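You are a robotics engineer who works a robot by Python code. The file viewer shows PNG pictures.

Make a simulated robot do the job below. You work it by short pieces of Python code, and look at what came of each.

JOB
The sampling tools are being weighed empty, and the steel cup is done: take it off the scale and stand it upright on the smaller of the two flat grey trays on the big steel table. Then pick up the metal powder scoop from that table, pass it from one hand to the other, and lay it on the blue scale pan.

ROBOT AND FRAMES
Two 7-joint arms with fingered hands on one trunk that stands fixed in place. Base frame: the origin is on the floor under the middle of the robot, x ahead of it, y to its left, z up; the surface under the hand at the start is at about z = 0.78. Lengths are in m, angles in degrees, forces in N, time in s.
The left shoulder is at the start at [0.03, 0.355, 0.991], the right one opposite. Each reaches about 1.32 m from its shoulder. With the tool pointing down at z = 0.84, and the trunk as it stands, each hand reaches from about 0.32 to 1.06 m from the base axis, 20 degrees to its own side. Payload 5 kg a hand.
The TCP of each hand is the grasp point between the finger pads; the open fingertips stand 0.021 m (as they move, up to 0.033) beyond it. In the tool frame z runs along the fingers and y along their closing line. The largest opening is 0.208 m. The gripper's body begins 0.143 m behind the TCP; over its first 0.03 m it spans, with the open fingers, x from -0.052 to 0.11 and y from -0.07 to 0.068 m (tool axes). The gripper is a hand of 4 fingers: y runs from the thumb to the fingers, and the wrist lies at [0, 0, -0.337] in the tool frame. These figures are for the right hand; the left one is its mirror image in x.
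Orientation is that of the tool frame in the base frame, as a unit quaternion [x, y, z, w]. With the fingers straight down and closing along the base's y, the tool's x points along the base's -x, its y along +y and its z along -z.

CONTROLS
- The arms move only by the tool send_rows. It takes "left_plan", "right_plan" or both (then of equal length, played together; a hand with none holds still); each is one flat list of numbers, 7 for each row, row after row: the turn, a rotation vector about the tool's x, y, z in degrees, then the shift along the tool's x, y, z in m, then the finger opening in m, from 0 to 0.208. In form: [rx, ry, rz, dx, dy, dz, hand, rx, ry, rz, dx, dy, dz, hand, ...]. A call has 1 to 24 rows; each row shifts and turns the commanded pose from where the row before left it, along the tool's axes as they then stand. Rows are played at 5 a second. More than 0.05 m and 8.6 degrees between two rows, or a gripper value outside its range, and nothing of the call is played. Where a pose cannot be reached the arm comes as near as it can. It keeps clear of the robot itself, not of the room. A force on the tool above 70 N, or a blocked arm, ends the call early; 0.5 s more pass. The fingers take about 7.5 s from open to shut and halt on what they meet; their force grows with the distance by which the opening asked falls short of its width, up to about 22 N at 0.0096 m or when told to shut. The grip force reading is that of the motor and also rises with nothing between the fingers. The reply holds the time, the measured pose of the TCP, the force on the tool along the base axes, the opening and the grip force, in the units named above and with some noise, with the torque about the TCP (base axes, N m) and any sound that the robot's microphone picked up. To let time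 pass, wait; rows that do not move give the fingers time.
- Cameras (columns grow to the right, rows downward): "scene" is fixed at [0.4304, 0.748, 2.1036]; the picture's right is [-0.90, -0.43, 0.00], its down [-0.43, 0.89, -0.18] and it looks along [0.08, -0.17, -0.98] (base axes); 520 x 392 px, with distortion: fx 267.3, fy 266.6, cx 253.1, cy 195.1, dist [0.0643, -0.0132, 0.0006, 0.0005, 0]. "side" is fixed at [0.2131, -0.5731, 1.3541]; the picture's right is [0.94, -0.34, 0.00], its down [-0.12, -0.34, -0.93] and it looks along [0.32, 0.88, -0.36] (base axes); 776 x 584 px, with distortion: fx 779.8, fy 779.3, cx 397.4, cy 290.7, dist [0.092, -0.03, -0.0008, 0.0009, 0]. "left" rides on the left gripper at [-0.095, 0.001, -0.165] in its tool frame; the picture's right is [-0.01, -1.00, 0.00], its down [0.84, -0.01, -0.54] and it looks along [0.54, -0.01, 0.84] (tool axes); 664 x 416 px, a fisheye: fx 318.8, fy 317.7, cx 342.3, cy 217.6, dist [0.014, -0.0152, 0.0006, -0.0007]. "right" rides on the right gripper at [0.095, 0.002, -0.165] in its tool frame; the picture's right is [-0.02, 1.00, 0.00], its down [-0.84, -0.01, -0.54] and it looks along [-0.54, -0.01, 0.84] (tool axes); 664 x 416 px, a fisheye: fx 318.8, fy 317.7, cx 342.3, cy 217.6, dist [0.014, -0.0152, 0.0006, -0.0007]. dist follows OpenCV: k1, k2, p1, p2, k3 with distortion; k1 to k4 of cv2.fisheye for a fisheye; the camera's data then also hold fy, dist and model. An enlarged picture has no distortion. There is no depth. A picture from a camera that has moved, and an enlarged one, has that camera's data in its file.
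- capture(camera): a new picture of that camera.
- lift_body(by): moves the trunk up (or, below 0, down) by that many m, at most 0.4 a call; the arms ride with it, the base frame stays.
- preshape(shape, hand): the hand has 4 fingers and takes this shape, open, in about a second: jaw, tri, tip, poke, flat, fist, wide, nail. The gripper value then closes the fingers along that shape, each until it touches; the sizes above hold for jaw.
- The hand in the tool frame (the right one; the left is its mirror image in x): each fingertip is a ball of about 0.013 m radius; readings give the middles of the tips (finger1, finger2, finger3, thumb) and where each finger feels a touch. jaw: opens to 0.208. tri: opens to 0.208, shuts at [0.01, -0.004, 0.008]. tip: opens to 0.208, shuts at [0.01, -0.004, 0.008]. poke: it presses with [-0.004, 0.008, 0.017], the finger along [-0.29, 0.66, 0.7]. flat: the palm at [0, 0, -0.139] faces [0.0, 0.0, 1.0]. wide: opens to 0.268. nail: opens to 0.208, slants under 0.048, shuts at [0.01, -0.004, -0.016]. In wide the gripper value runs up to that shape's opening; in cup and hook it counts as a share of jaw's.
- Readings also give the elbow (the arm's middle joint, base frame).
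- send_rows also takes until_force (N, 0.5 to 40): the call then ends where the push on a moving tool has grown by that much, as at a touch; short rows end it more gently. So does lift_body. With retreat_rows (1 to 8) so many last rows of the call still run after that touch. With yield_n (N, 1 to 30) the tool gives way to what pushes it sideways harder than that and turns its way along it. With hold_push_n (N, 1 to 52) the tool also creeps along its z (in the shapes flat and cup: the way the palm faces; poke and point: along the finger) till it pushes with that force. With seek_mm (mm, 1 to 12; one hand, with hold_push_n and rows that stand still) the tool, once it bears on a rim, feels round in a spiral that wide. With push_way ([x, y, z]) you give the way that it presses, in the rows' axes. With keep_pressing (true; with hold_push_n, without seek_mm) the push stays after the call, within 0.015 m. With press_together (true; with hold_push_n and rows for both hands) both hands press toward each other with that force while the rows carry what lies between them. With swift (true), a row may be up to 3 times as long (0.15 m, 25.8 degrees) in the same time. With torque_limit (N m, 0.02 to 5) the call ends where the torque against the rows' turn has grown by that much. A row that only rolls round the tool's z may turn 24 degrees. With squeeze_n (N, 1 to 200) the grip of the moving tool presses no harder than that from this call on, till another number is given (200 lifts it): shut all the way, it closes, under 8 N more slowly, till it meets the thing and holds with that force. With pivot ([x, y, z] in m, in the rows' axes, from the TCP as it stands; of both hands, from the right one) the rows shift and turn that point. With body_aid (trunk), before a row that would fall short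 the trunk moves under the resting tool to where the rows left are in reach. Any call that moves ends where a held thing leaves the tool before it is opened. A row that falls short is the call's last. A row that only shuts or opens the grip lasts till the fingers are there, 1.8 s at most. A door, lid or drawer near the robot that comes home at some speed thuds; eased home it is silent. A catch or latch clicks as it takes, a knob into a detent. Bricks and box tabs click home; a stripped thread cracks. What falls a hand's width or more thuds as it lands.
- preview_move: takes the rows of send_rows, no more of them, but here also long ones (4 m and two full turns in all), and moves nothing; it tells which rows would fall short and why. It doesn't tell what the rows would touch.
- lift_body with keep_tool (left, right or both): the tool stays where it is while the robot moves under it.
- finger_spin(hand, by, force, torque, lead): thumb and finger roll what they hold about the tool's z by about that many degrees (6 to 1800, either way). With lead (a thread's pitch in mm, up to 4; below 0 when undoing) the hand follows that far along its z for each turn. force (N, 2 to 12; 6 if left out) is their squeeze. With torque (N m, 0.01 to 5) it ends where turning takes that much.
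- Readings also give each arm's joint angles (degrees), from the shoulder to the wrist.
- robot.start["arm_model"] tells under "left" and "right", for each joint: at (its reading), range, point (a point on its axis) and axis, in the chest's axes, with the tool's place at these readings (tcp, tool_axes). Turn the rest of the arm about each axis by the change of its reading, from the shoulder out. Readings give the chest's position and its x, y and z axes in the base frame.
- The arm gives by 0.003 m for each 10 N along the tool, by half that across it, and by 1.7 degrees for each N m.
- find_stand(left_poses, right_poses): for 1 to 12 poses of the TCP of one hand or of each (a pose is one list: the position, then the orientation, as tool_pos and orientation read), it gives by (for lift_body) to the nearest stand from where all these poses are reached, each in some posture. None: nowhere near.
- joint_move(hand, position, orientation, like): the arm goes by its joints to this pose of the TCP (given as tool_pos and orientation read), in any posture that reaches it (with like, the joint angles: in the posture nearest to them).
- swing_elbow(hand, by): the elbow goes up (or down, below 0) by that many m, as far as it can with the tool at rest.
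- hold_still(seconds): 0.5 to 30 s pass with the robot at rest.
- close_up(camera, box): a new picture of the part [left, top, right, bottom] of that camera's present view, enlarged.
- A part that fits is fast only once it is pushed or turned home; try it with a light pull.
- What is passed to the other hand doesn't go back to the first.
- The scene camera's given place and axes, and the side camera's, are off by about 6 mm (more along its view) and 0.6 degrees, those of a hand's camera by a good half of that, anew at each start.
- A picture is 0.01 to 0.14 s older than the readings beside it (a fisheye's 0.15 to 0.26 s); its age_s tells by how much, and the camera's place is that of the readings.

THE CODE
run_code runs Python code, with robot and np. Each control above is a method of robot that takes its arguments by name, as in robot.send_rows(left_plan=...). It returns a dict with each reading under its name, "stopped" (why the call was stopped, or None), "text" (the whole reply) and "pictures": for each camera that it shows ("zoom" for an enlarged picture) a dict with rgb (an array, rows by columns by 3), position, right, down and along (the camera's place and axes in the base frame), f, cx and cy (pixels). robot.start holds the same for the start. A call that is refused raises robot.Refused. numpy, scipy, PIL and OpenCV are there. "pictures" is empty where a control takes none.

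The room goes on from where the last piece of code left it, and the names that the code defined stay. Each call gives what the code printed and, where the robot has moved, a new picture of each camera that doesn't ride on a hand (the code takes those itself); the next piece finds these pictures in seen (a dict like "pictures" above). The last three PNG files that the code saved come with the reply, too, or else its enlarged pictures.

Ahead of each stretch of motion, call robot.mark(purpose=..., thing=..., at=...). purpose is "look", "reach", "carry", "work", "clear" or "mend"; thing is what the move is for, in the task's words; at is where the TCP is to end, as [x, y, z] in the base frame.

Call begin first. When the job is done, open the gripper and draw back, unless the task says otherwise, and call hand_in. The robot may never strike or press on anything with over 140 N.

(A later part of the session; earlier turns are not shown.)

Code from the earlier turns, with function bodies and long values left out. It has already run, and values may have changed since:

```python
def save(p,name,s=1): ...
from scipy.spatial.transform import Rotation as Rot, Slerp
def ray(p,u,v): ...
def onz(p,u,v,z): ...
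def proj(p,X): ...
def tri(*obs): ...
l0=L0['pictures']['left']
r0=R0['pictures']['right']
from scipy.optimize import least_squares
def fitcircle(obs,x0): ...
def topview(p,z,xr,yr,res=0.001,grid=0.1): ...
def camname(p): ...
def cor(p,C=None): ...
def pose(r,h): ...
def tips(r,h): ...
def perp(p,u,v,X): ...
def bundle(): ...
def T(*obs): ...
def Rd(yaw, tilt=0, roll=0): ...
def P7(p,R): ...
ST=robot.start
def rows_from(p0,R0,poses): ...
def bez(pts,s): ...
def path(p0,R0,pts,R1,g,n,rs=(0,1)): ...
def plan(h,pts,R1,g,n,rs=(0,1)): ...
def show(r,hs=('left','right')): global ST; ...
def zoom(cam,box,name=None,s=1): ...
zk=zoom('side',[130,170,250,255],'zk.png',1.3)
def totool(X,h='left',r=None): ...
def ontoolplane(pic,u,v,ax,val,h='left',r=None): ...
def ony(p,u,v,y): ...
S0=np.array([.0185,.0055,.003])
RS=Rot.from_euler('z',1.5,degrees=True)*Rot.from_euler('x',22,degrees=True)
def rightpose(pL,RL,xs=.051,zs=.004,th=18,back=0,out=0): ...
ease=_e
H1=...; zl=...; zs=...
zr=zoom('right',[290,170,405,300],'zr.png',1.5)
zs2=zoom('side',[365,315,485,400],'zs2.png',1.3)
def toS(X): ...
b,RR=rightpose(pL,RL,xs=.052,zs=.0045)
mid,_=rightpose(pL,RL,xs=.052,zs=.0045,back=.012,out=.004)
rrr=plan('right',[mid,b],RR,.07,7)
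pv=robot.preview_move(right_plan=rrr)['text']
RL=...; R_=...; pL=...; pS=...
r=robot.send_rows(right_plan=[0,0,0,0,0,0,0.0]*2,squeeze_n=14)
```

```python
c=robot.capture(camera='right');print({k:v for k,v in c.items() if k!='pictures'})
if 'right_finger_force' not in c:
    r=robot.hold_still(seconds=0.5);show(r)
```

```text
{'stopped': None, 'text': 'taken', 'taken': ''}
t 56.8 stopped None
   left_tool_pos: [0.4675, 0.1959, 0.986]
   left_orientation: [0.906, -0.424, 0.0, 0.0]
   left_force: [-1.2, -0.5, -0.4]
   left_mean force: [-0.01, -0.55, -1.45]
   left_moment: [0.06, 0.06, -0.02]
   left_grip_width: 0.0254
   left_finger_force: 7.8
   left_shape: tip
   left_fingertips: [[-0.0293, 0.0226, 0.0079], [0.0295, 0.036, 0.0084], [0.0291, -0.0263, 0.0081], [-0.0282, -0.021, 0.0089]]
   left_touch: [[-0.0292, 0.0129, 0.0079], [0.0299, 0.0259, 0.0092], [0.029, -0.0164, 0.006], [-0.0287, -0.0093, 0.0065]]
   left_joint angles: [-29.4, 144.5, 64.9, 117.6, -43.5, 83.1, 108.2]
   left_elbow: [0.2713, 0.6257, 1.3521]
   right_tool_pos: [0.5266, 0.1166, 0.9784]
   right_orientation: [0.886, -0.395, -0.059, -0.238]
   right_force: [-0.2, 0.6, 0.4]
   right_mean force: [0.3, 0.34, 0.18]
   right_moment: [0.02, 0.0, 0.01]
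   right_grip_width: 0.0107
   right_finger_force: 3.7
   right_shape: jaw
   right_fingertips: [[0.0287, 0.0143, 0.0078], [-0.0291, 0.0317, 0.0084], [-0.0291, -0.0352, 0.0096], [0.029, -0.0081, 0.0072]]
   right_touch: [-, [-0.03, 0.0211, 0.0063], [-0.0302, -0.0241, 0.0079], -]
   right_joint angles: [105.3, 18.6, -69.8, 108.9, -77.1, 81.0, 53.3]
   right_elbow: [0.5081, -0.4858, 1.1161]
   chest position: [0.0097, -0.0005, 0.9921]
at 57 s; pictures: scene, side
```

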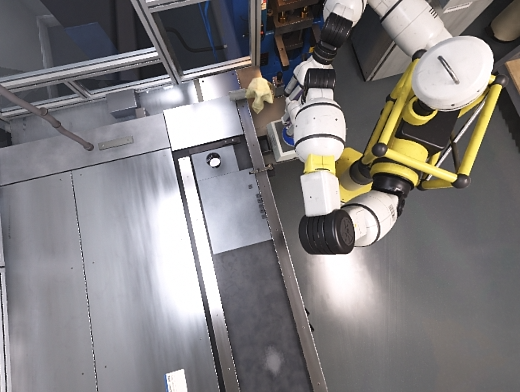

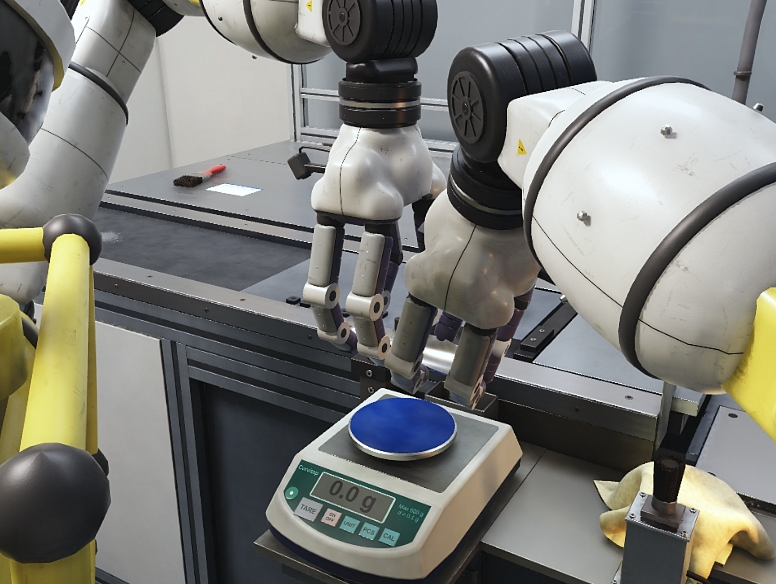

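```python
r=robot.send_rows(right_plan=[0,0,0,0,0,0,0.0],squeeze_n=200);show(r)
zr2=zoom('right',[260,130,430,340],'zr.png',1.5)
```

```text
t 59.2 stopped None
   left_tool_pos: [0.4675, 0.1959, 0.9861]
   left_orientation: [0.906, -0.423, 0.0, 0.0]
   left_force: [1.0, -0.3, -1.7]
   left_mean force: [-0.03, -0.35, -1.23]
   left_moment: [0.01, 0.06, 0.0]
   left_grip_width: 0.0268
   left_finger_force: 8.4
   left_shape: tip
   left_fingertips: [[-0.0293, 0.0226, 0.0079], [0.0295, 0.036, 0.0084], [0.0291, -0.0263, 0.0081], [-0.0287, -0.0203, 0.0074]]
   left_touch: [[-0.029, 0.013, 0.0072], [0.0301, 0.0262, 0.0086], [0.0289, -0.0159, 0.0059], [-0.0292, -0.0103, 0.0069]]
   left_joint angles: [-29.4, 144.5, 64.9, 117.6, -43.5, 83.1, 108.2]
   left_elbow: [0.2713, 0.6257, 1.3521]
   right_tool_pos: [0.5266, 0.1166, 0.9784]
   right_orientation: [0.886, -0.395, -0.059, -0.238]
   right_force: [0.6, -0.5, -0.4]
   right_mean force: [0.34, 0.21, -0.4]
   right_moment: [0.0, -0.02, 0.0]
   right_grip_width: 0.011
   right_finger_force: 3.0
   right_shape: jaw
   right_fingertips: [[0.0287, 0.0143, 0.0078], [-0.0291, 0.0317, 0.0084], [-0.0291, -0.0352, 0.0096], [0.029, -0.0081, 0.0072]]
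   right_touch: [-, [-0.0307, 0.0213, 0.0056], [-0.0296, -0.0243, 0.0077], -]
   right_joint angles: [105.3, 18.6, -69.8, 108.9, -77.1, 81.0, 53.3]
   right_elbow: [0.5081, -0.4858, 1.1161]
   right joints allow a turn about the tool's z of: [190.0, -220.0]
   chest position: [0.0097, -0.0005, 0.9921]
at 60 s; pictures: scene, side, zr.png
```

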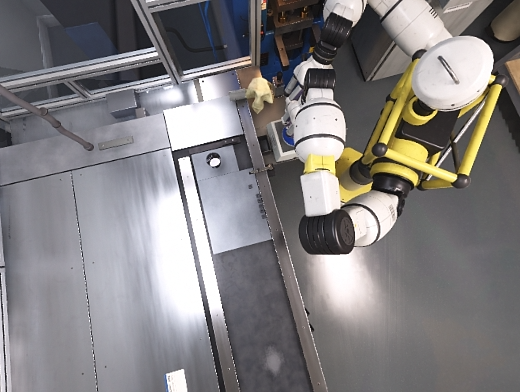

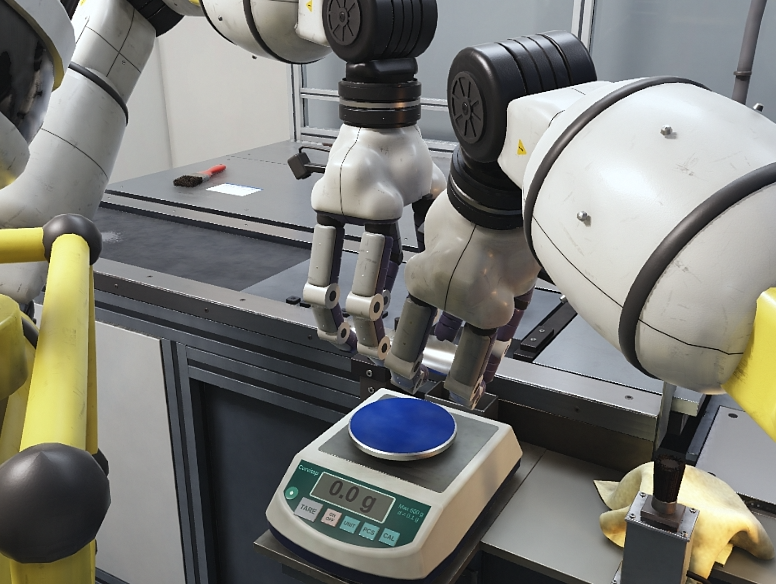

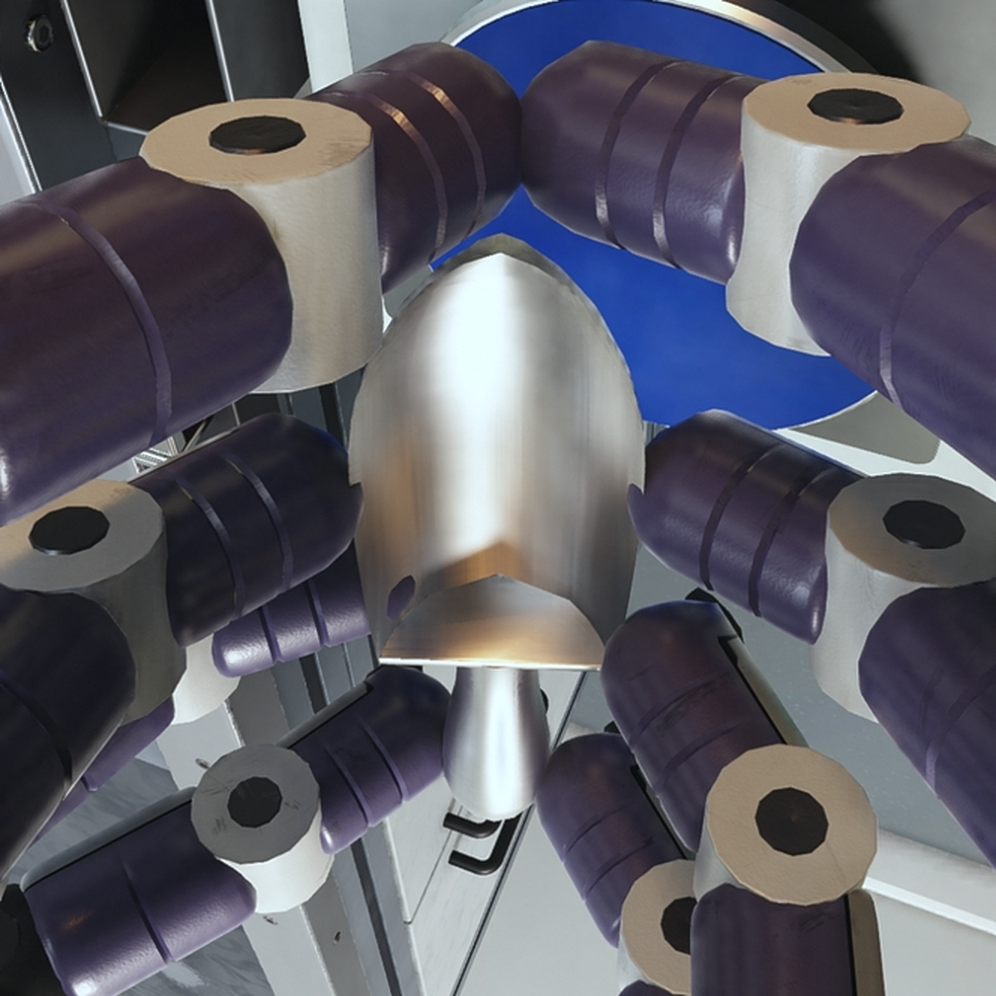

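```python
def handmodel(h,w):
    m=1 if h=='right' else -1;S=[]
    for sx in(-1,1):
        for sy in(-1,1):
            yt=w/2+.013
            J=np.array([[yt,.008],[yt+.024,-.018],[.062+.5*yt,-.066],[.045,-.135]])
            for i in range(3):
                for t in np.linspace(0,1,6):
                    y,z=J[i]*(1-t)+J[i+1]*t;S.append([sx*.029,sy*y,z,.0135 if i==0 and t<.7 else .017])
    for x in(-.031,0,.031):
        for y in(-.046,-.02,0,.02,.046):
            for z in(-.163,-.18):S.append([x,y,z,.026])
    for z in(-.21,-.25,-.29):S.append([0,0,z,.048])
    S.append([0,0,-.337,.075]);S.append([m*.103,0,-.177,.021]);S.append([m*.075,0,-.19,.015])
    return np.array(S)
def world(S,p,R): return np.c_[p+R.apply(S[:,:3]),S[:,3]]
def mind(A,B): return (np.linalg.norm(A[:,None,:3]-B[None,:,:3],axis=2)-A[:,None,3]-B[None,:,3]).min()
SCP=np.array([[x,w*np.cos(a),z0+(.022-z0)*np.sin(a),.001] for x,w,z0 in [(0,.0215,0),(.015,.022,0),(.03,.022,0),(.04,.0225,0),(.05,.023,0),(.06,.021,.002),(.07,.017,.005),(.08,.012,.01),(.09,.001,.015)] for a in np.linspace(0,np.pi,7)])
def rightpose2(pL,RL,xs=.05,zs=.0045,th=30,back=0,out=0,spin=-180):
    pS=pL+RL.apply(S0);R_=RL*RS;Rt=R_*Rot.from_euler('y',-th,degrees=True)
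    return pS+R_.apply([xs+out,-.001,zs])-Rt.apply([-.029,0,.008+back]),Rt*Rot.from_euler('z',spin,degrees=True)
pL,RL=pose(ST,'left');pS=pL+RL.apply(S0);R_=RL*RS
pr,Rr=pose(ST,'right')
A,RA=rightpose2(pL,RL,back=.035,out=.04,spin=0)
B,RB=rightpose2(pL,RL)
mid,_=rightpose2(pL,RL,back=.015,out=.008)
W=.07
poses=[(pr,Rr,W)]+path(pr,Rr,[A],RA,W,5)
poses+=[(A,RA*Rot.from_euler('z',-180*s,degrees=True),W) for s in ease(10,.2)]
poses+=path(A,RB,[mid,B],RB,W,8)
LW=world(handmodel('left',.04),pL,RL);SW=world(SCP,pS,R_)
for q,Q,g in poses:
    Rw=world(handmodel('right',g),q,Q);print(round(mind(Rw,LW),3),round(mind(Rw,SW),3),round((Rw[:,2]-Rw[:,3]).min(),3),end=' | ')
rrr=rows_from(pr,Rr,poses);a_=np.array(rrr).reshape(-1,7);a_[np.abs(a_)<1e-9]=0;rrr=[float(v) for v in a_.ravel()]
print();print(len(poses),a_[:,:3].round(1).tolist());print(A,B,A+RA.apply([0,0,-.337]))
print(robot.preview_move(right_plan=rrr)['text'])
```

```text
0.012 0.011 0.931 | 0.02 0.011 0.934 | 0.035 0.016 0.938 | 0.046 0.025 0.942 | 0.059 0.036 0.947 | 0.066 0.043 0.949 | 0.07 0.04 0.948 | 0.066 0.033 0.947 | 0.052 0.032 0.951 | 0.043 0.033 0.948 | 0.038 0.032 0.947 | 0.042 0.032 0.951 | 0.038 0.032 0.959 | 0.049 0.033 0.957 | 0.06 0.039 0.951 | 0.066 0.043 0.949 | 0.063 0.04 0.948 | 0.055 0.033 0.945 | 0.047 0.026 0.941 | 0.039 0.02 0.937 | 0.032 0.015 0.932 | 0.023 0.012 0.928 | 0.015 0.01 0.923 | 0.012 0.01 0.921 | 
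24 [[0.0, 0.0, 0.0], [-0.0, -1.5, -0.0], [-0.0, -2.9, -0.0], [-0.0, -2.9, -0.0], [-0.0, -2.9, -0.0], [-0.0, -1.5, -0.0], [0.0, 0.0, -7.9], [0.0, 0.0, -18.5], [0.0, 0.0, -21.2], [0.0, 0.0, -21.2], [0.0, 0.0, -21.2], [0.0, 0.0, -21.2], [0.0, 0.0, -21.2], [0.0, 0.0, -21.2], [0.0, 0.0, -18.5], [0.0, 0.0, -7.9], [0.0, 0.0, 0.0], [0.0, 0.0, 0.0], [0.0, 0.0, 0.0], [0.0, 0.0, 0.0], [0.0, 0.0, 0.0], [0.0, 0.0, 0.0], [0.0, 0.0, 0.0], [0.0, 0.0, 0.0]]
[0.5555 0.0675 1.0004] [0.5286 0.1196 0.9723] [ 0.5746 -0.1324  1.271 ]
every row is in reach
right fingertips at the last pose, as now bent (base frame): [[0.518, 0.149, 0.984], [0.571, 0.127, 0.964], [0.522, 0.088, 0.938], [0.502, 0.135, 0.976]]
at 62 s; pictures: scene, side
```

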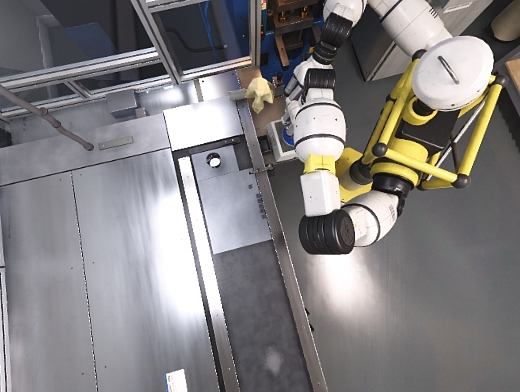

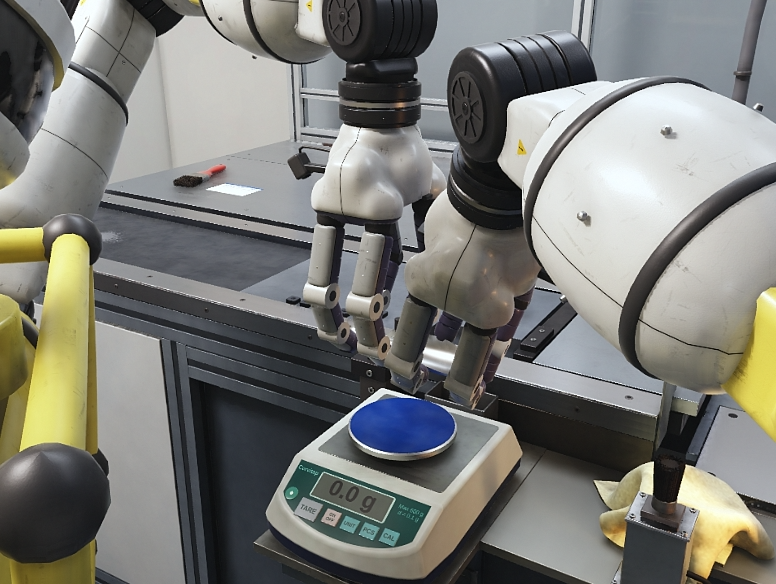

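```python
robot.mark(purpose='mend',thing='metal powder scoop',at=list(map(float,B)))
r=robot.send_rows(right_plan=rrr[:7]);show(r,('right',))
if 'right_touch' not in r['text'] and r['right_grip_width']>.052:
    r=robot.send_rows(right_plan=rrr[7:]);show(r)
    pL,RL=pose(ST,'left');pS=pL+RL.apply(S0);R_=RL*RS
    print(toS(tips(ST,'right')))
zl2=zoom('left',[255,130,435,380],'zl.png',1.5)
zr2=zoom('right',[250,40,440,290],'zr.png',1.5)
zs3=zoom('side',[310,170,570,430],'zs.png',1.3)
```

```text
t 63.3 stopped None
   right_tool_pos: [0.5265, 0.1166, 0.9784]
   right_orientation: [0.886, -0.395, -0.059, -0.238]
   right_force: [0.2, 0.3, -0.4]
   right_mean force: [0.03, -0.11, 0.2]
   right_moment: [-0.02, -0.01, 0.0]
   right_grip_width: 0.0709
   right_finger_force: 0.0
   right_shape: jaw
   right_fingertips: [[0.0285, 0.0481, 0.0094], [-0.0292, 0.048, 0.0082], [-0.0285, -0.0482, 0.0077], [0.0285, -0.0483, 0.0084]]
   right_joint angles: [105.3, 18.6, -69.8, 108.8, -77.0, 81.0, 53.2]
   right_elbow: [0.5081, -0.4858, 1.1161]
   right joints allow a turn about the tool's z of: [190.0, -220.0]
   chest position: [0.0096, -0.0005, 0.9921]
t 68.2 stopped None
   left_tool_pos: [0.4678, 0.1959, 0.9861]
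   left_orientation: [0.906, -0.423, 0.0, 0.0]
   left_force: [-0.3, 0.8, -0.4]
   left_moment: [-0.04, -0.05, -0.02]
   left_grip_width: 0.0201
   left_finger_force: 7.3
   left_shape: tip
   left_fingertips: [[-0.0291, 0.0222, 0.0084], [0.0285, 0.0246, 0.0054], [0.0286, -0.0142, 0.004], [-0.0295, -0.0194, 0.0088]]
   left_touch: [[-0.0274, 0.012, 0.01], -, -, [-0.0265, -0.0095, 0.0091]]
   left_joint angles: [-29.3, 144.5, 64.8, 117.7, -43.6, 82.9, 108.2]
   left_elbow: [0.2719, 0.6244, 1.3548]
   right_tool_pos: [0.528, 0.1203, 0.972]
   right_orientation: [0.369, 0.875, 0.276, -0.146]
   right_force: [-0.3, -0.2, 0.5]
   right_moment: [-0.02, -0.03, -0.02]
   right_grip_width: 0.0708
   right_finger_force: 0.0
   right_shape: jaw
   right_fingertips: [[0.0285, 0.0481, 0.0094], [-0.0292, 0.048, 0.0082], [-0.0285, -0.0482, 0.0077], [0.0285, -0.0483, 0.0084]]
   right_joint angles: [86.5, 15.1, -52.6, 107.9, -82.5, 89.5, -131.0]
   right_elbow: [0.5318, -0.4596, 0.9644]
   right joints allow a turn about the tool's z of: [310.0, -40.0]
   chest position: [0.0102, 0.0, 0.9928]
[[ 0.0487 -0.0488  0.0062]
 [ 0.0994 -0.0486  0.0338]
 [ 0.0989  0.0476  0.0331]
 [ 0.049   0.0476  0.0055]]
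at 68 s; pictures: scene, side, zl.png, zr.png, zs.png
```

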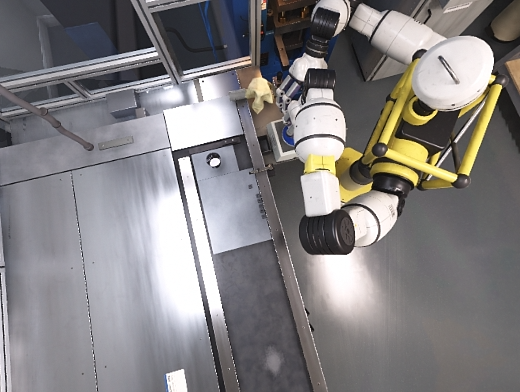

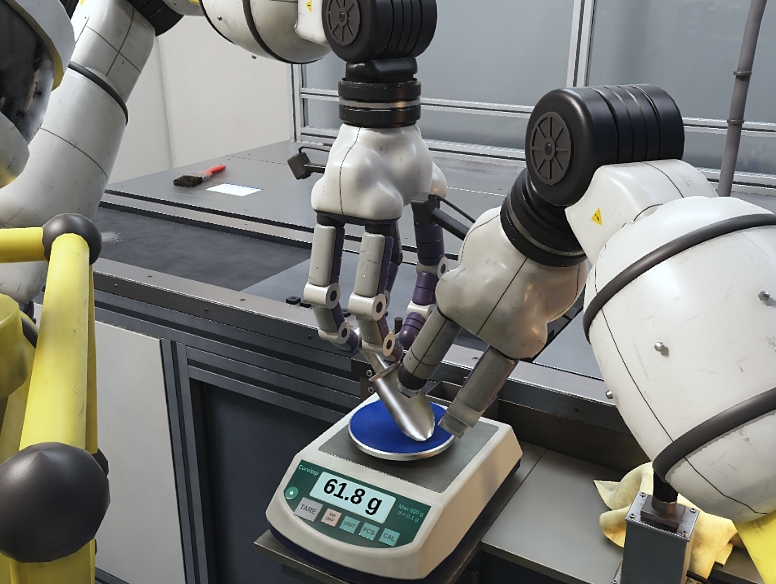

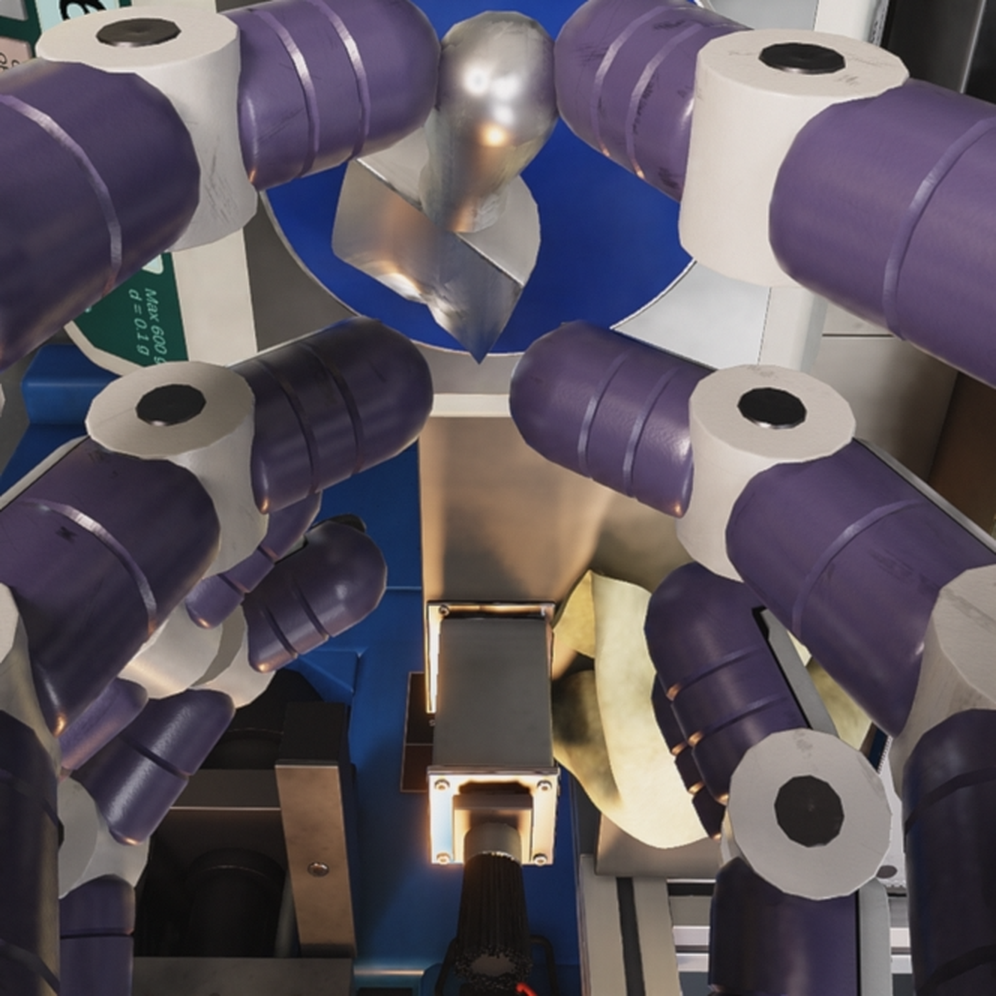

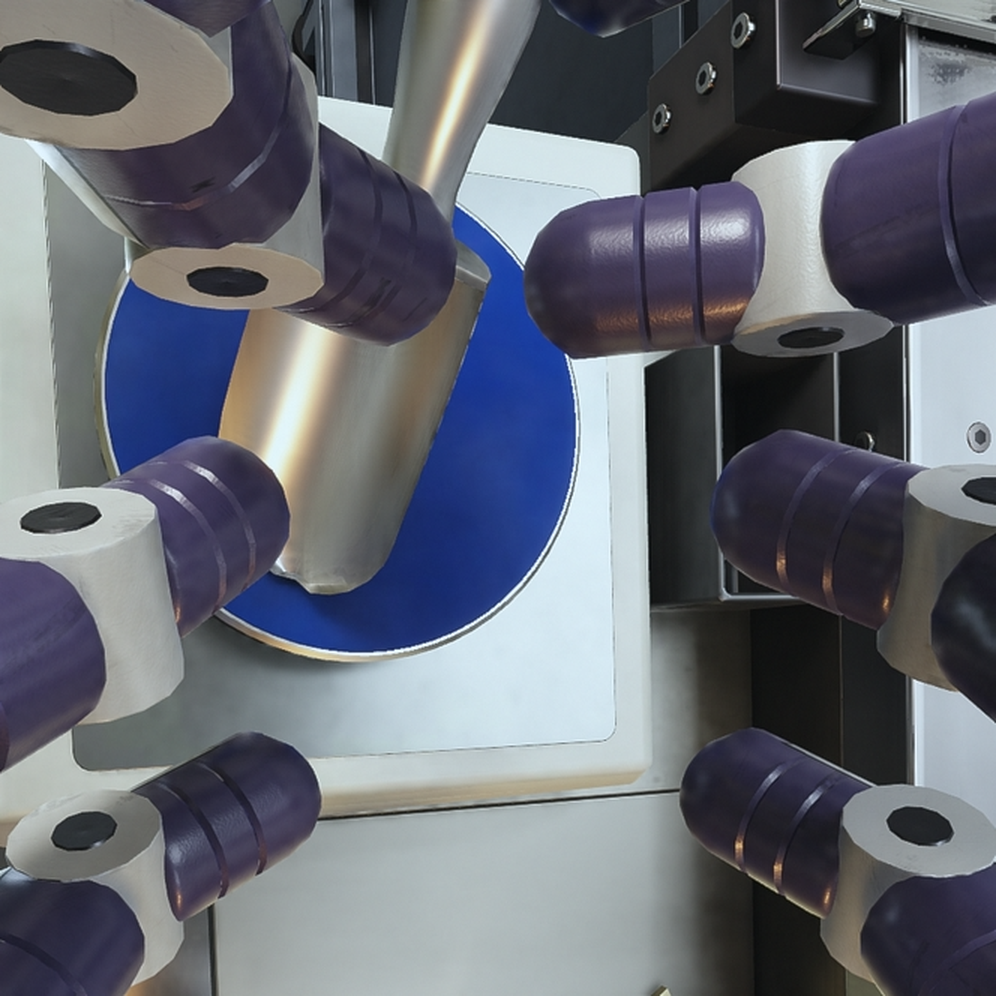

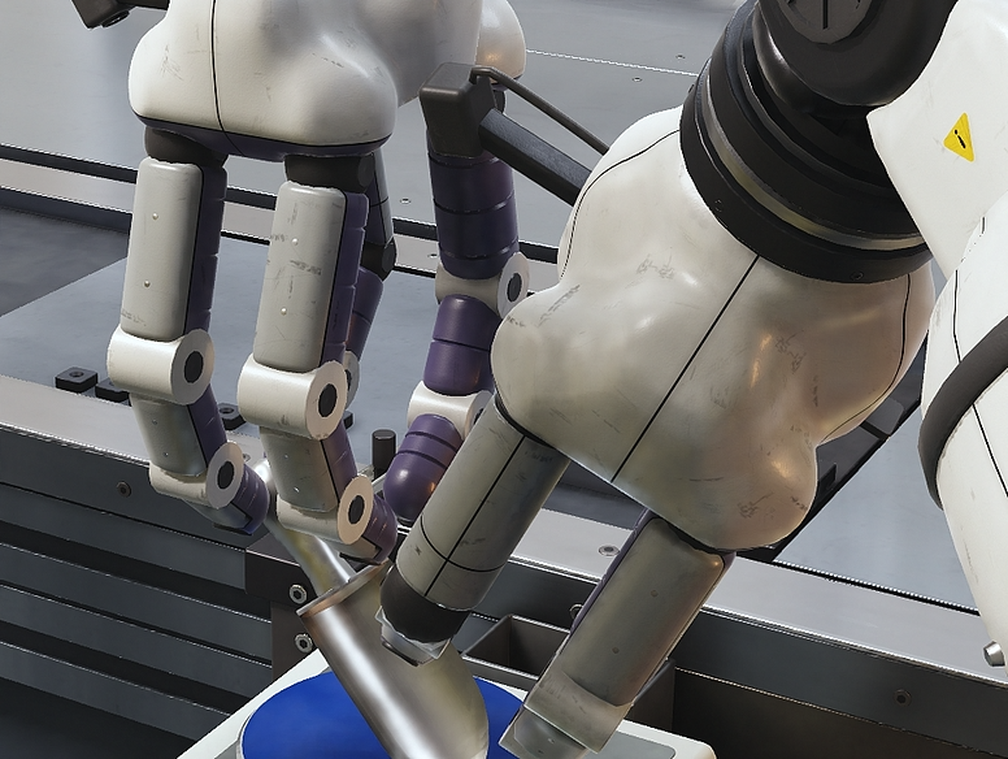

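```python
zl3=zoom('left',[295,130,395,250],'zl.png',1.5)
zs4=zoom('side',[320,320,480,460],'zs.png',1.3)
zc2=zoom('scene',[235,0,425,140],'zc.png',2)
```

```text
at 68 s; pictures: zl.png, zs.png, zc.png
```

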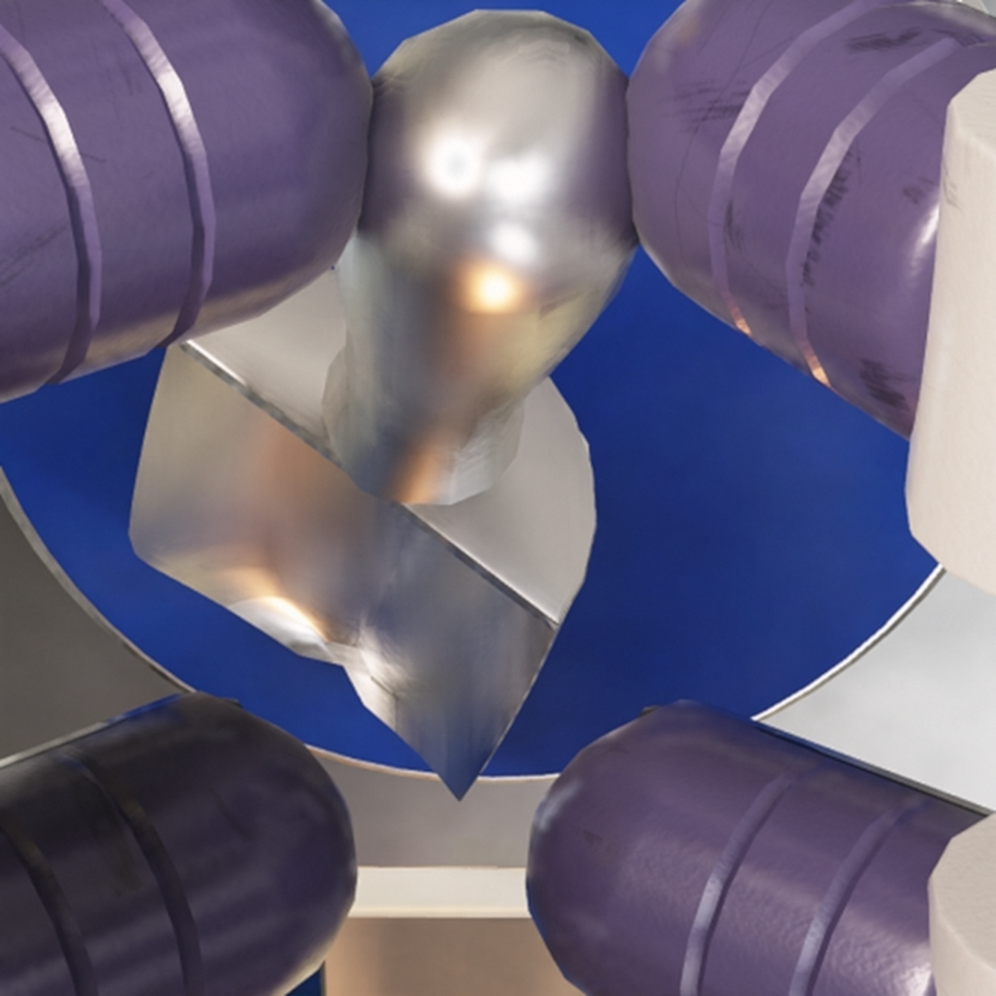

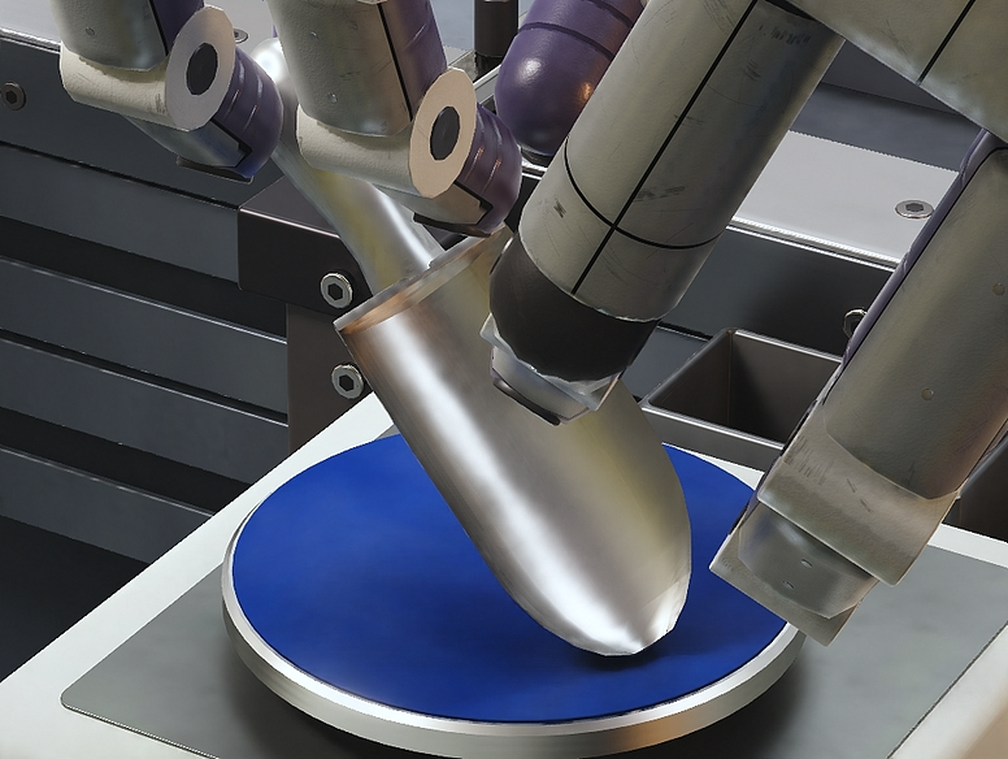

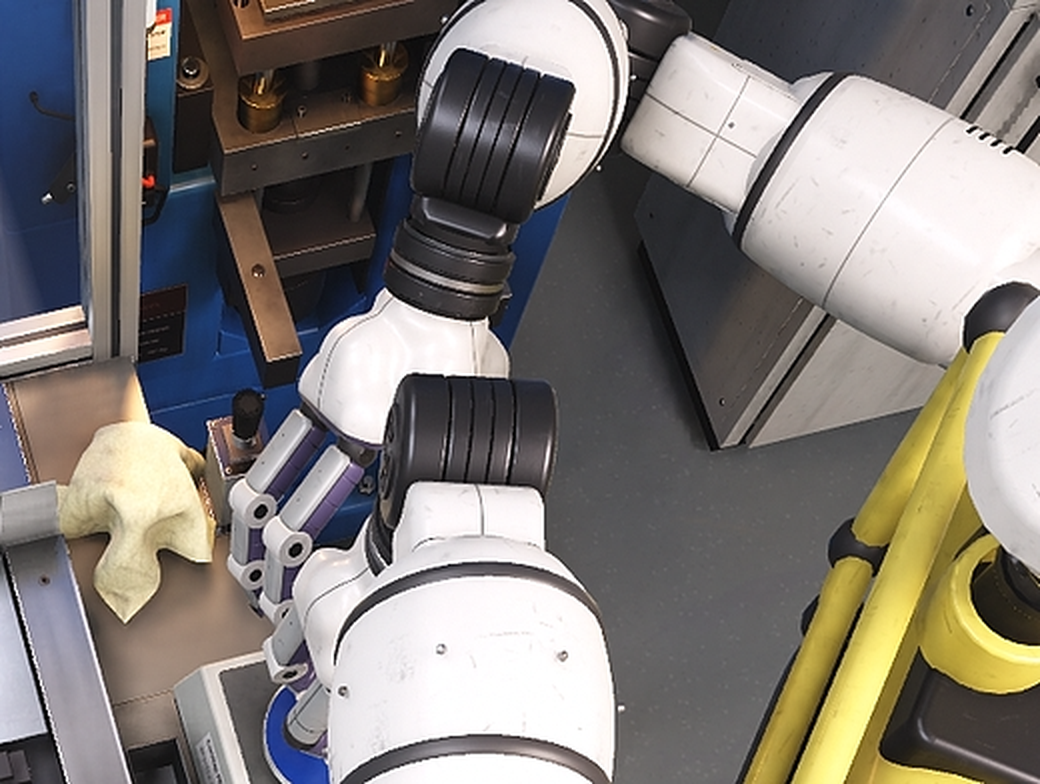

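```python
MP={'c2':[0,.0212,0],'c1':[0,-.0212,0],'f2':[.05,.023,0],'f1':[.05,-.023,0],'tip':[.0895,0,.016],'knob':[-.047,0,.005]}
def fitscoop(obs,p0,R0):
    def res(x):
        R=Rot.from_rotvec(x[3:])*R0
        return np.concatenate([perp(cor(p),u,v,x[:3]+R.apply(MP[k]))[0] for k,p,u,v in obs])
    s=least_squares(res,np.r_[p0,0,0,0])
    print('res mm',(np.linalg.norm(s.fun.reshape(-1,3),axis=1)*1e3).round(1))
    return s.x[:3],Rot.from_rotvec(s.x[3:])*R0
obs=[('c2',zl3,178/1.5,343/1.5),('c1',zl3,559/1.5,624/1.5),('f1',zl3,460/1.5,800/1.5),('f2',zl3,132/1.5,548/1.5),('tip',zl3,345/1.5,665/1.5),('knob',zl3,503/1.5,160/1.5),('c2',zs4,334/1.3,323/1.3),('tip',zs4,640/1.3,647/1.3),('c1',zr2,490/1.5,280/1.5),('tip',zr2,305/1.5,582/1.5)]
pS2,RS2=fitscoop(obs,pS-[0,0,.04],RL*Rot.from_euler('y',-48,degrees=True)*Rot.from_euler('x',35,degrees=True))
print(totool(pS2),(RL.inv()*RS2).as_euler('YZX',degrees=True),'knob',totool(pS2+RS2.apply(MP['knob'])),'tip',pS2+RS2.apply([.088,0,.022]))
print('body dir',RS2.apply([0,0,-1]))
for nm,a_,b_ in [('screw',(258,270),(238,140)),('barend',(283,358),(313,102)),('bush1',(261,100),(120,183)),('bush2',(383,75),(85,88))]:
    print(nm,T((zc2,a_[0]/2,a_[1]/2),(r0,b_[0]/1.6,b_[1]/1.6)))
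print('cabinet floor corner',onz(cor(zc2),715/2,448/2,0),onz(cor(zc2),637/2,245/2,0),onz(cor(zc2),920/2,410/2,0))
save(l0,'l0.png',1.6)
l7=robot.capture(camera='left')['pictures']['left'];l7['cam']='left';save(l7,'l7.png',1.6)
r7=robot.capture(camera='right')['pictures']['right'];r7['cam']='right';save(r7,'r7.png',1.6)
```

```text
res mm [1.2 0.6 1.5 2.2 0.9 1.4 1.2 1.7 3.3 1.6]
[0.0135 0.0135 0.0374] [-40.0502  10.003   35.13  ] knob [-0.0242  0.0025  0.0111] tip [0.5002 0.1318 0.8777]
body dir [-0.1457 -0.7086  0.6904]
screw (array([ 0.7794, -0.3381,  0.7122]), [0.0007, 0.0007])
barend (array([ 0.7135, -0.259 ,  0.707 ]), [0.0012, 0.0012])
bush1 (array([ 0.8356, -0.4448,  0.8   ]), [0.0025, 0.0025])
bush2 (array([ 0.7382, -0.524 ,  0.8011]), [0.0026, 0.0026])
cabinet floor corner [ 0.1908 -0.9145  0.    ] [ 0.4327 -1.1957  0.    ] [-0.0722 -1.1121  0.    ]
at 68 s; pictures: l0.png, l7.png, r7.png
```

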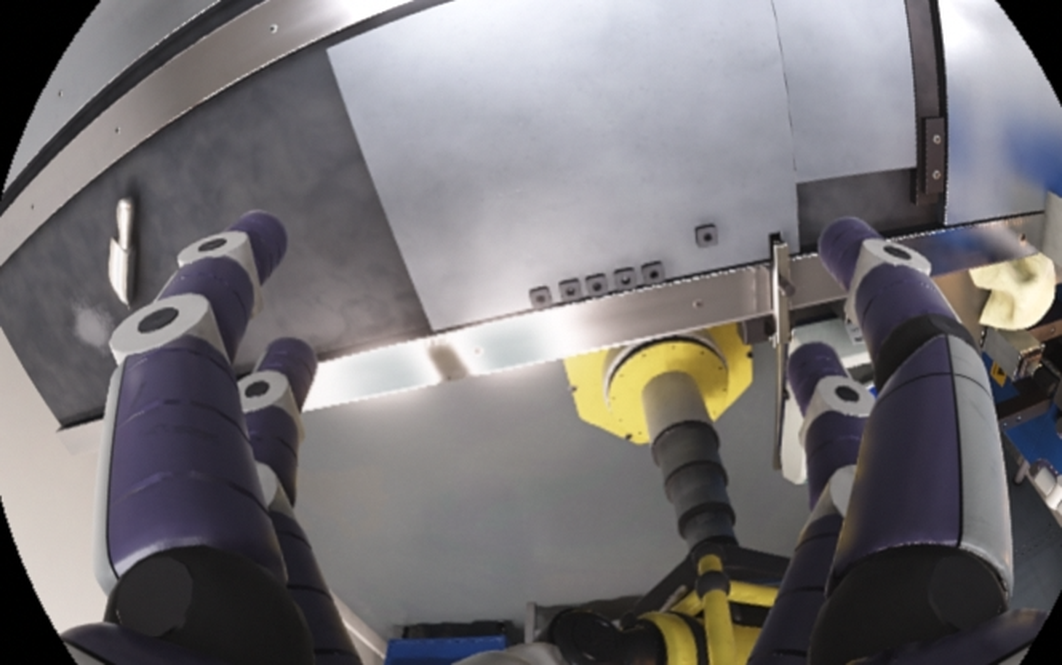

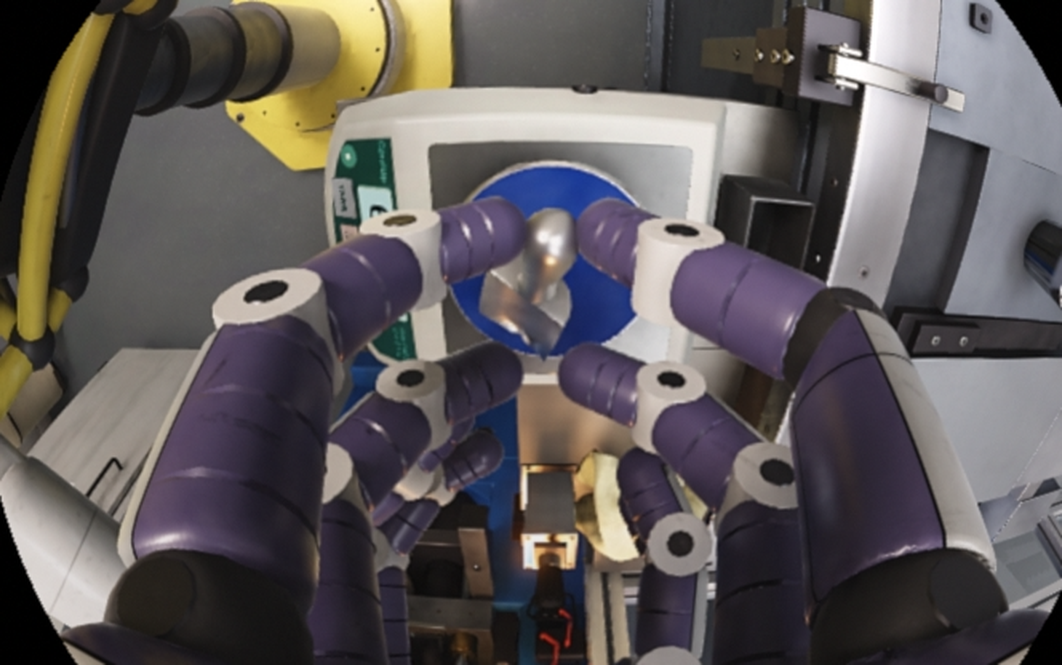

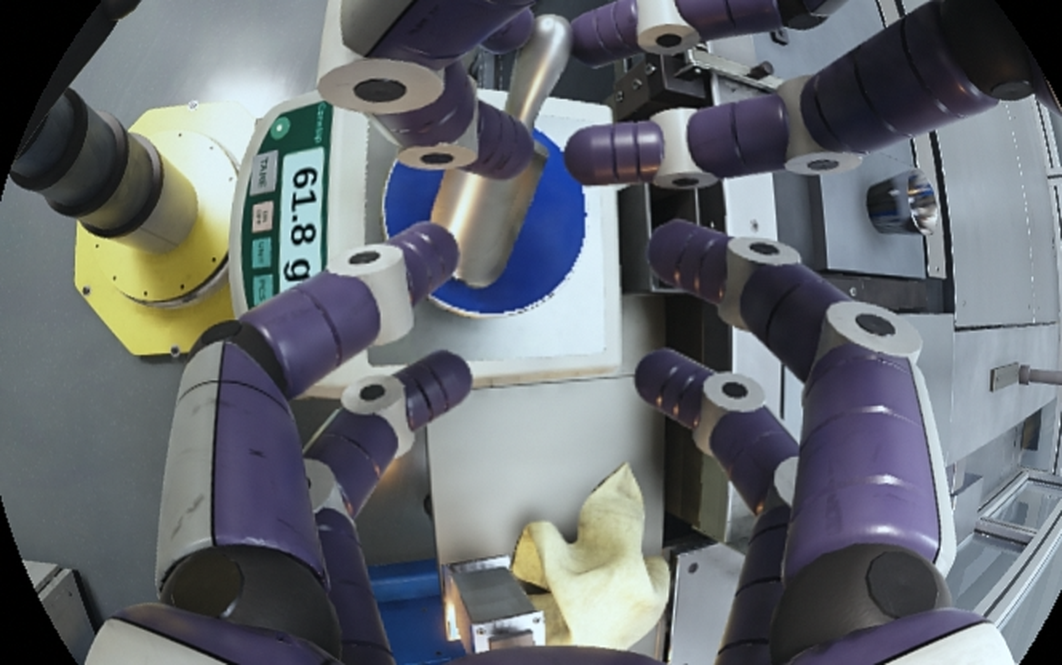

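```python
def handmodel2(h,tp):
    S=[]
    for x,yt_,zt in tp:
        sy=np.sign(yt_);yt=abs(yt_)
        J=np.array([[yt,zt],[yt+.025,zt-.025],[.062+.5*yt,-.066],[.045,-.135]])
        for i in range(3):
            for t in np.linspace(0,1,8):
                y,z=J[i]*(1-t)+J[i+1]*t;S.append([x,sy*y,z,.0135 if i==0 and t<.7 else .0165])
    B_=handmodel(h,.05)[72:]
    return np.r_[np.array(S),B_]
def rp3(pS_,RS_,xs,zs,th,back=0,out=0,roll=0):
    Rt=RS_*Rot.from_euler('x',roll,degrees=True)*Rot.from_euler('y',-th,degrees=True)
    return pS_+RS_.apply([xs+out,0,zs])-Rt.apply([-.029,0,.008+back]),Rt*Rot.from_euler('z',180,degrees=True)
LW=world(handmodel2('left',ST['left_fingertips']),pL,RL)
def tp(w): return [[sx*.029,sy*(w/2+.013),.008] for sx in(1,-1) for sy in(1,-1)]
for xs in(.01,.014,.018,.022,.03):
    for th in(0,4,8):
        q,Q=rp3(pS2,RS2,xs,.003,th)
        Ro=world(handmodel2('right',tp(.06)),q,Q);Rc=world(handmodel2('right',tp(.038)),q,Q)
        print(xs,th,'open',round(mind(Ro[:96],LW),4),'shut',round(mind(Rc[:96],LW),4),'body/cam',round(mind(Ro[96:],LW),4),'left opening',[round(mind(Rc,world(handmodel2('left',tp(w)),pL,RL)),4) for w in(.015,.03,.045)])
# edge outline of the bowl from the earlier side picture, on a cylinder
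R0s=Rd(180)*Rot.from_euler('z',1.5,degrees=True)*Rot.from_euler('x',21,degrees=True);p0s=np.array([.3245,1.0505,.8713])
for u,v in [(350,540),(248,547),(200,559),(175,568),(150,580),(120,597),(84,620)]:
    o,d=ray(cor(zk),u/1.3,v/1.3);o=R0s.inv().apply(o-p0s);d=R0s.inv().apply(d)
    a_=d[1]**2+d[2]**2;b_=2*(o[1]*d[1]+o[2]*d[2]);c_=o[1]**2+o[2]**2-.0225**2;D=max(0,b_*b_-4*a_*c_)
    print(o+d*(-b_-np.sqrt(D))/(2*a_))
pH,RH=pose(H1,'left');pSh=pH+RH.apply(S0);RSh=RH*RS
for (ua,ub,v,z) in [(297,683,510,0),(293,690,410,0.001),(307,673,310,.004),(340,645,240,.008),(400,595,165,.012)]:
    out=[]
    for u in(ua,ub):
        o,d=ray(cor(zr),u/1.5,v/1.5);o=RSh.inv().apply(o-pSh);d=RSh.inv().apply(d);out.append(o+d*(z-o[2])/d[2])
    print('x',round((out[0][0]+out[1][0])/2,4),'half',round(abs(out[0][1]-out[1][1])/2,4))
```

```text
0.01 0 open 0.001 shut -0.0039 body/cam 0.019 left opening [np.float64(-0.0057), np.float64(-0.0034), np.float64(0.0006)]
0.01 4 open 0.0015 shut -0.0027 body/cam 0.0263 left opening [np.float64(-0.0045), np.float64(-0.0023), np.float64(0.0016)]
0.01 8 open 0.0019 shut -0.0016 body/cam 0.0341 left opening [np.float64(-0.0034), np.float64(-0.0012), np.float64(0.0026)]
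0.014 0 open 0.0046 shut -0.0001 body/cam 0.0197 left opening [np.float64(-0.0019), np.float64(0.0003), np.float64(0.004)]
0.014 4 open 0.0051 shut 0.0011 body/cam 0.0275 left opening [np.float64(-0.0007), np.float64(0.0014), np.float64(0.0051)]
0.014 8 open 0.0055 shut 0.0023 body/cam 0.0357 left opening [np.float64(0.0005), np.float64(0.0026), np.float64(0.0061)]
0.018 0 open 0.0081 shut 0.0037 body/cam 0.0206 left opening [np.float64(0.002), np.float64(0.004), np.float64(0.0075)]
0.018 4 open 0.0087 shut 0.0049 body/cam 0.0287 left opening [np.float64(0.0032), np.float64(0.0052), np.float64(0.0086)]
0.018 8 open 0.0092 shut 0.0061 body/cam 0.0374 left opening [np.float64(0.0043), np.float64(0.0064), np.float64(0.0097)]
0.022 0 open 0.0115 shut 0.0076 body/cam 0.0218 left opening [np.float64(0.0058), np.float64(0.0079), np.float64(0.0111)]
0.022 4 open 0.0125 shut 0.0088 body/cam 0.0301 left opening [np.float64(0.0071), np.float64(0.009), np.float64(0.0123)]
0.022 8 open 0.0129 shut 0.01 body/cam 0.039 left opening [np.float64(0.0082), np.float64(0.0102), np.float64(0.0134)]
0.03 0 open 0.0187 shut 0.0154 body/cam 0.0241 left opening [np.float64(0.0137), np.float64(0.0156), np.float64(0.0185)]
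0.03 4 open 0.0199 shut 0.0167 body/cam 0.0334 left opening [np.float64(0.0149), np.float64(0.0168), np.float64(0.0197)]
0.03 8 open 0.0204 shut 0.0179 body/cam 0.0427 left opening [np.float64(0.0161), np.float64(0.0179), np.float64(0.0208)]
[ 0.0257 -0.0225 -0.0009]
[ 0.0493 -0.0225 -0.0013]
[ 0.0605 -0.0225  0.0006]
[ 0.0665 -0.0224  0.0023]
[ 0.0725 -0.022   0.0046]
[ 0.0797 -0.0211  0.0079]
[ 0.0885 -0.0187  0.0125]
x 0.0426 half 0.0224
x 0.06 half 0.022
x 0.0735 half 0.0196
x 0.0802 half 0.0162
x 0.0874 half 0.0102
at 68 s; pictures: none, as the robot has not moved
```

```python
pr,Rr=pose(ST,'right');Rw=world(handmodel2('right',ST['right_fingertips']),pr,Rr)
cl=[(round(mind(Rw,world(SCP,pS2+[0,0,dz],RS2)),4),round(mind(Rw,LW+[0,0,dz,0]),4)) for dz in(0,.015,.03)];print(cl)
robot.mark(purpose='mend',thing='metal powder scoop',at=list(map(float,pL+[0,0,.028])))
r=robot.send_rows(left_plan=[0,0,0,0,0,0,0],squeeze_n=16);show(r,('left',))
zl4=zoom('left',[295,130,395,250],'zl.png',1.5)
zs5=zoom('side',[300,320,500,530],'zs.png',1.3)
```

```text
[(np.float64(0.0417), np.float64(0.0109)), (np.float64(0.031), np.float64(0.0151)), (np.float64(0.0202), np.float64(0.0211))]
t 68.9 stopped None
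   left_tool_pos: [0.4677, 0.196, 0.9861]
   left_orientation: [0.906, -0.423, 0.0, 0.0]
   left_force: [-0.6, -0.6, 0.1]
   left_mean force: [0.4, -0.09, -0.46]
   left_moment: [0.01, 0.02, -0.02]
   left_grip_width: 0.0174
   left_finger_force: 16.3
   left_shape: tip
   left_fingertips: [[-0.0291, 0.0222, 0.0084], [0.0292, 0.0161, 0.0024], [0.0296, -0.0062, 0.0017], [-0.0292, -0.0182, 0.008]]
   left_touch: [[-0.0282, 0.0123, 0.0104], -, -, [-0.0266, -0.0087, 0.0098]]
   left_joint angles: [-29.3, 144.5, 64.8, 117.7, -43.6, 82.9, 108.2]
   left_elbow: [0.2723, 0.6231, 1.3545]
   left joints allow a turn about the tool's z of: [300.0, -60.0]
   chest position: [0.0102, 0.0, 0.9928]
at 69 s; pictures: scene, side, zl.png, zs.png
```

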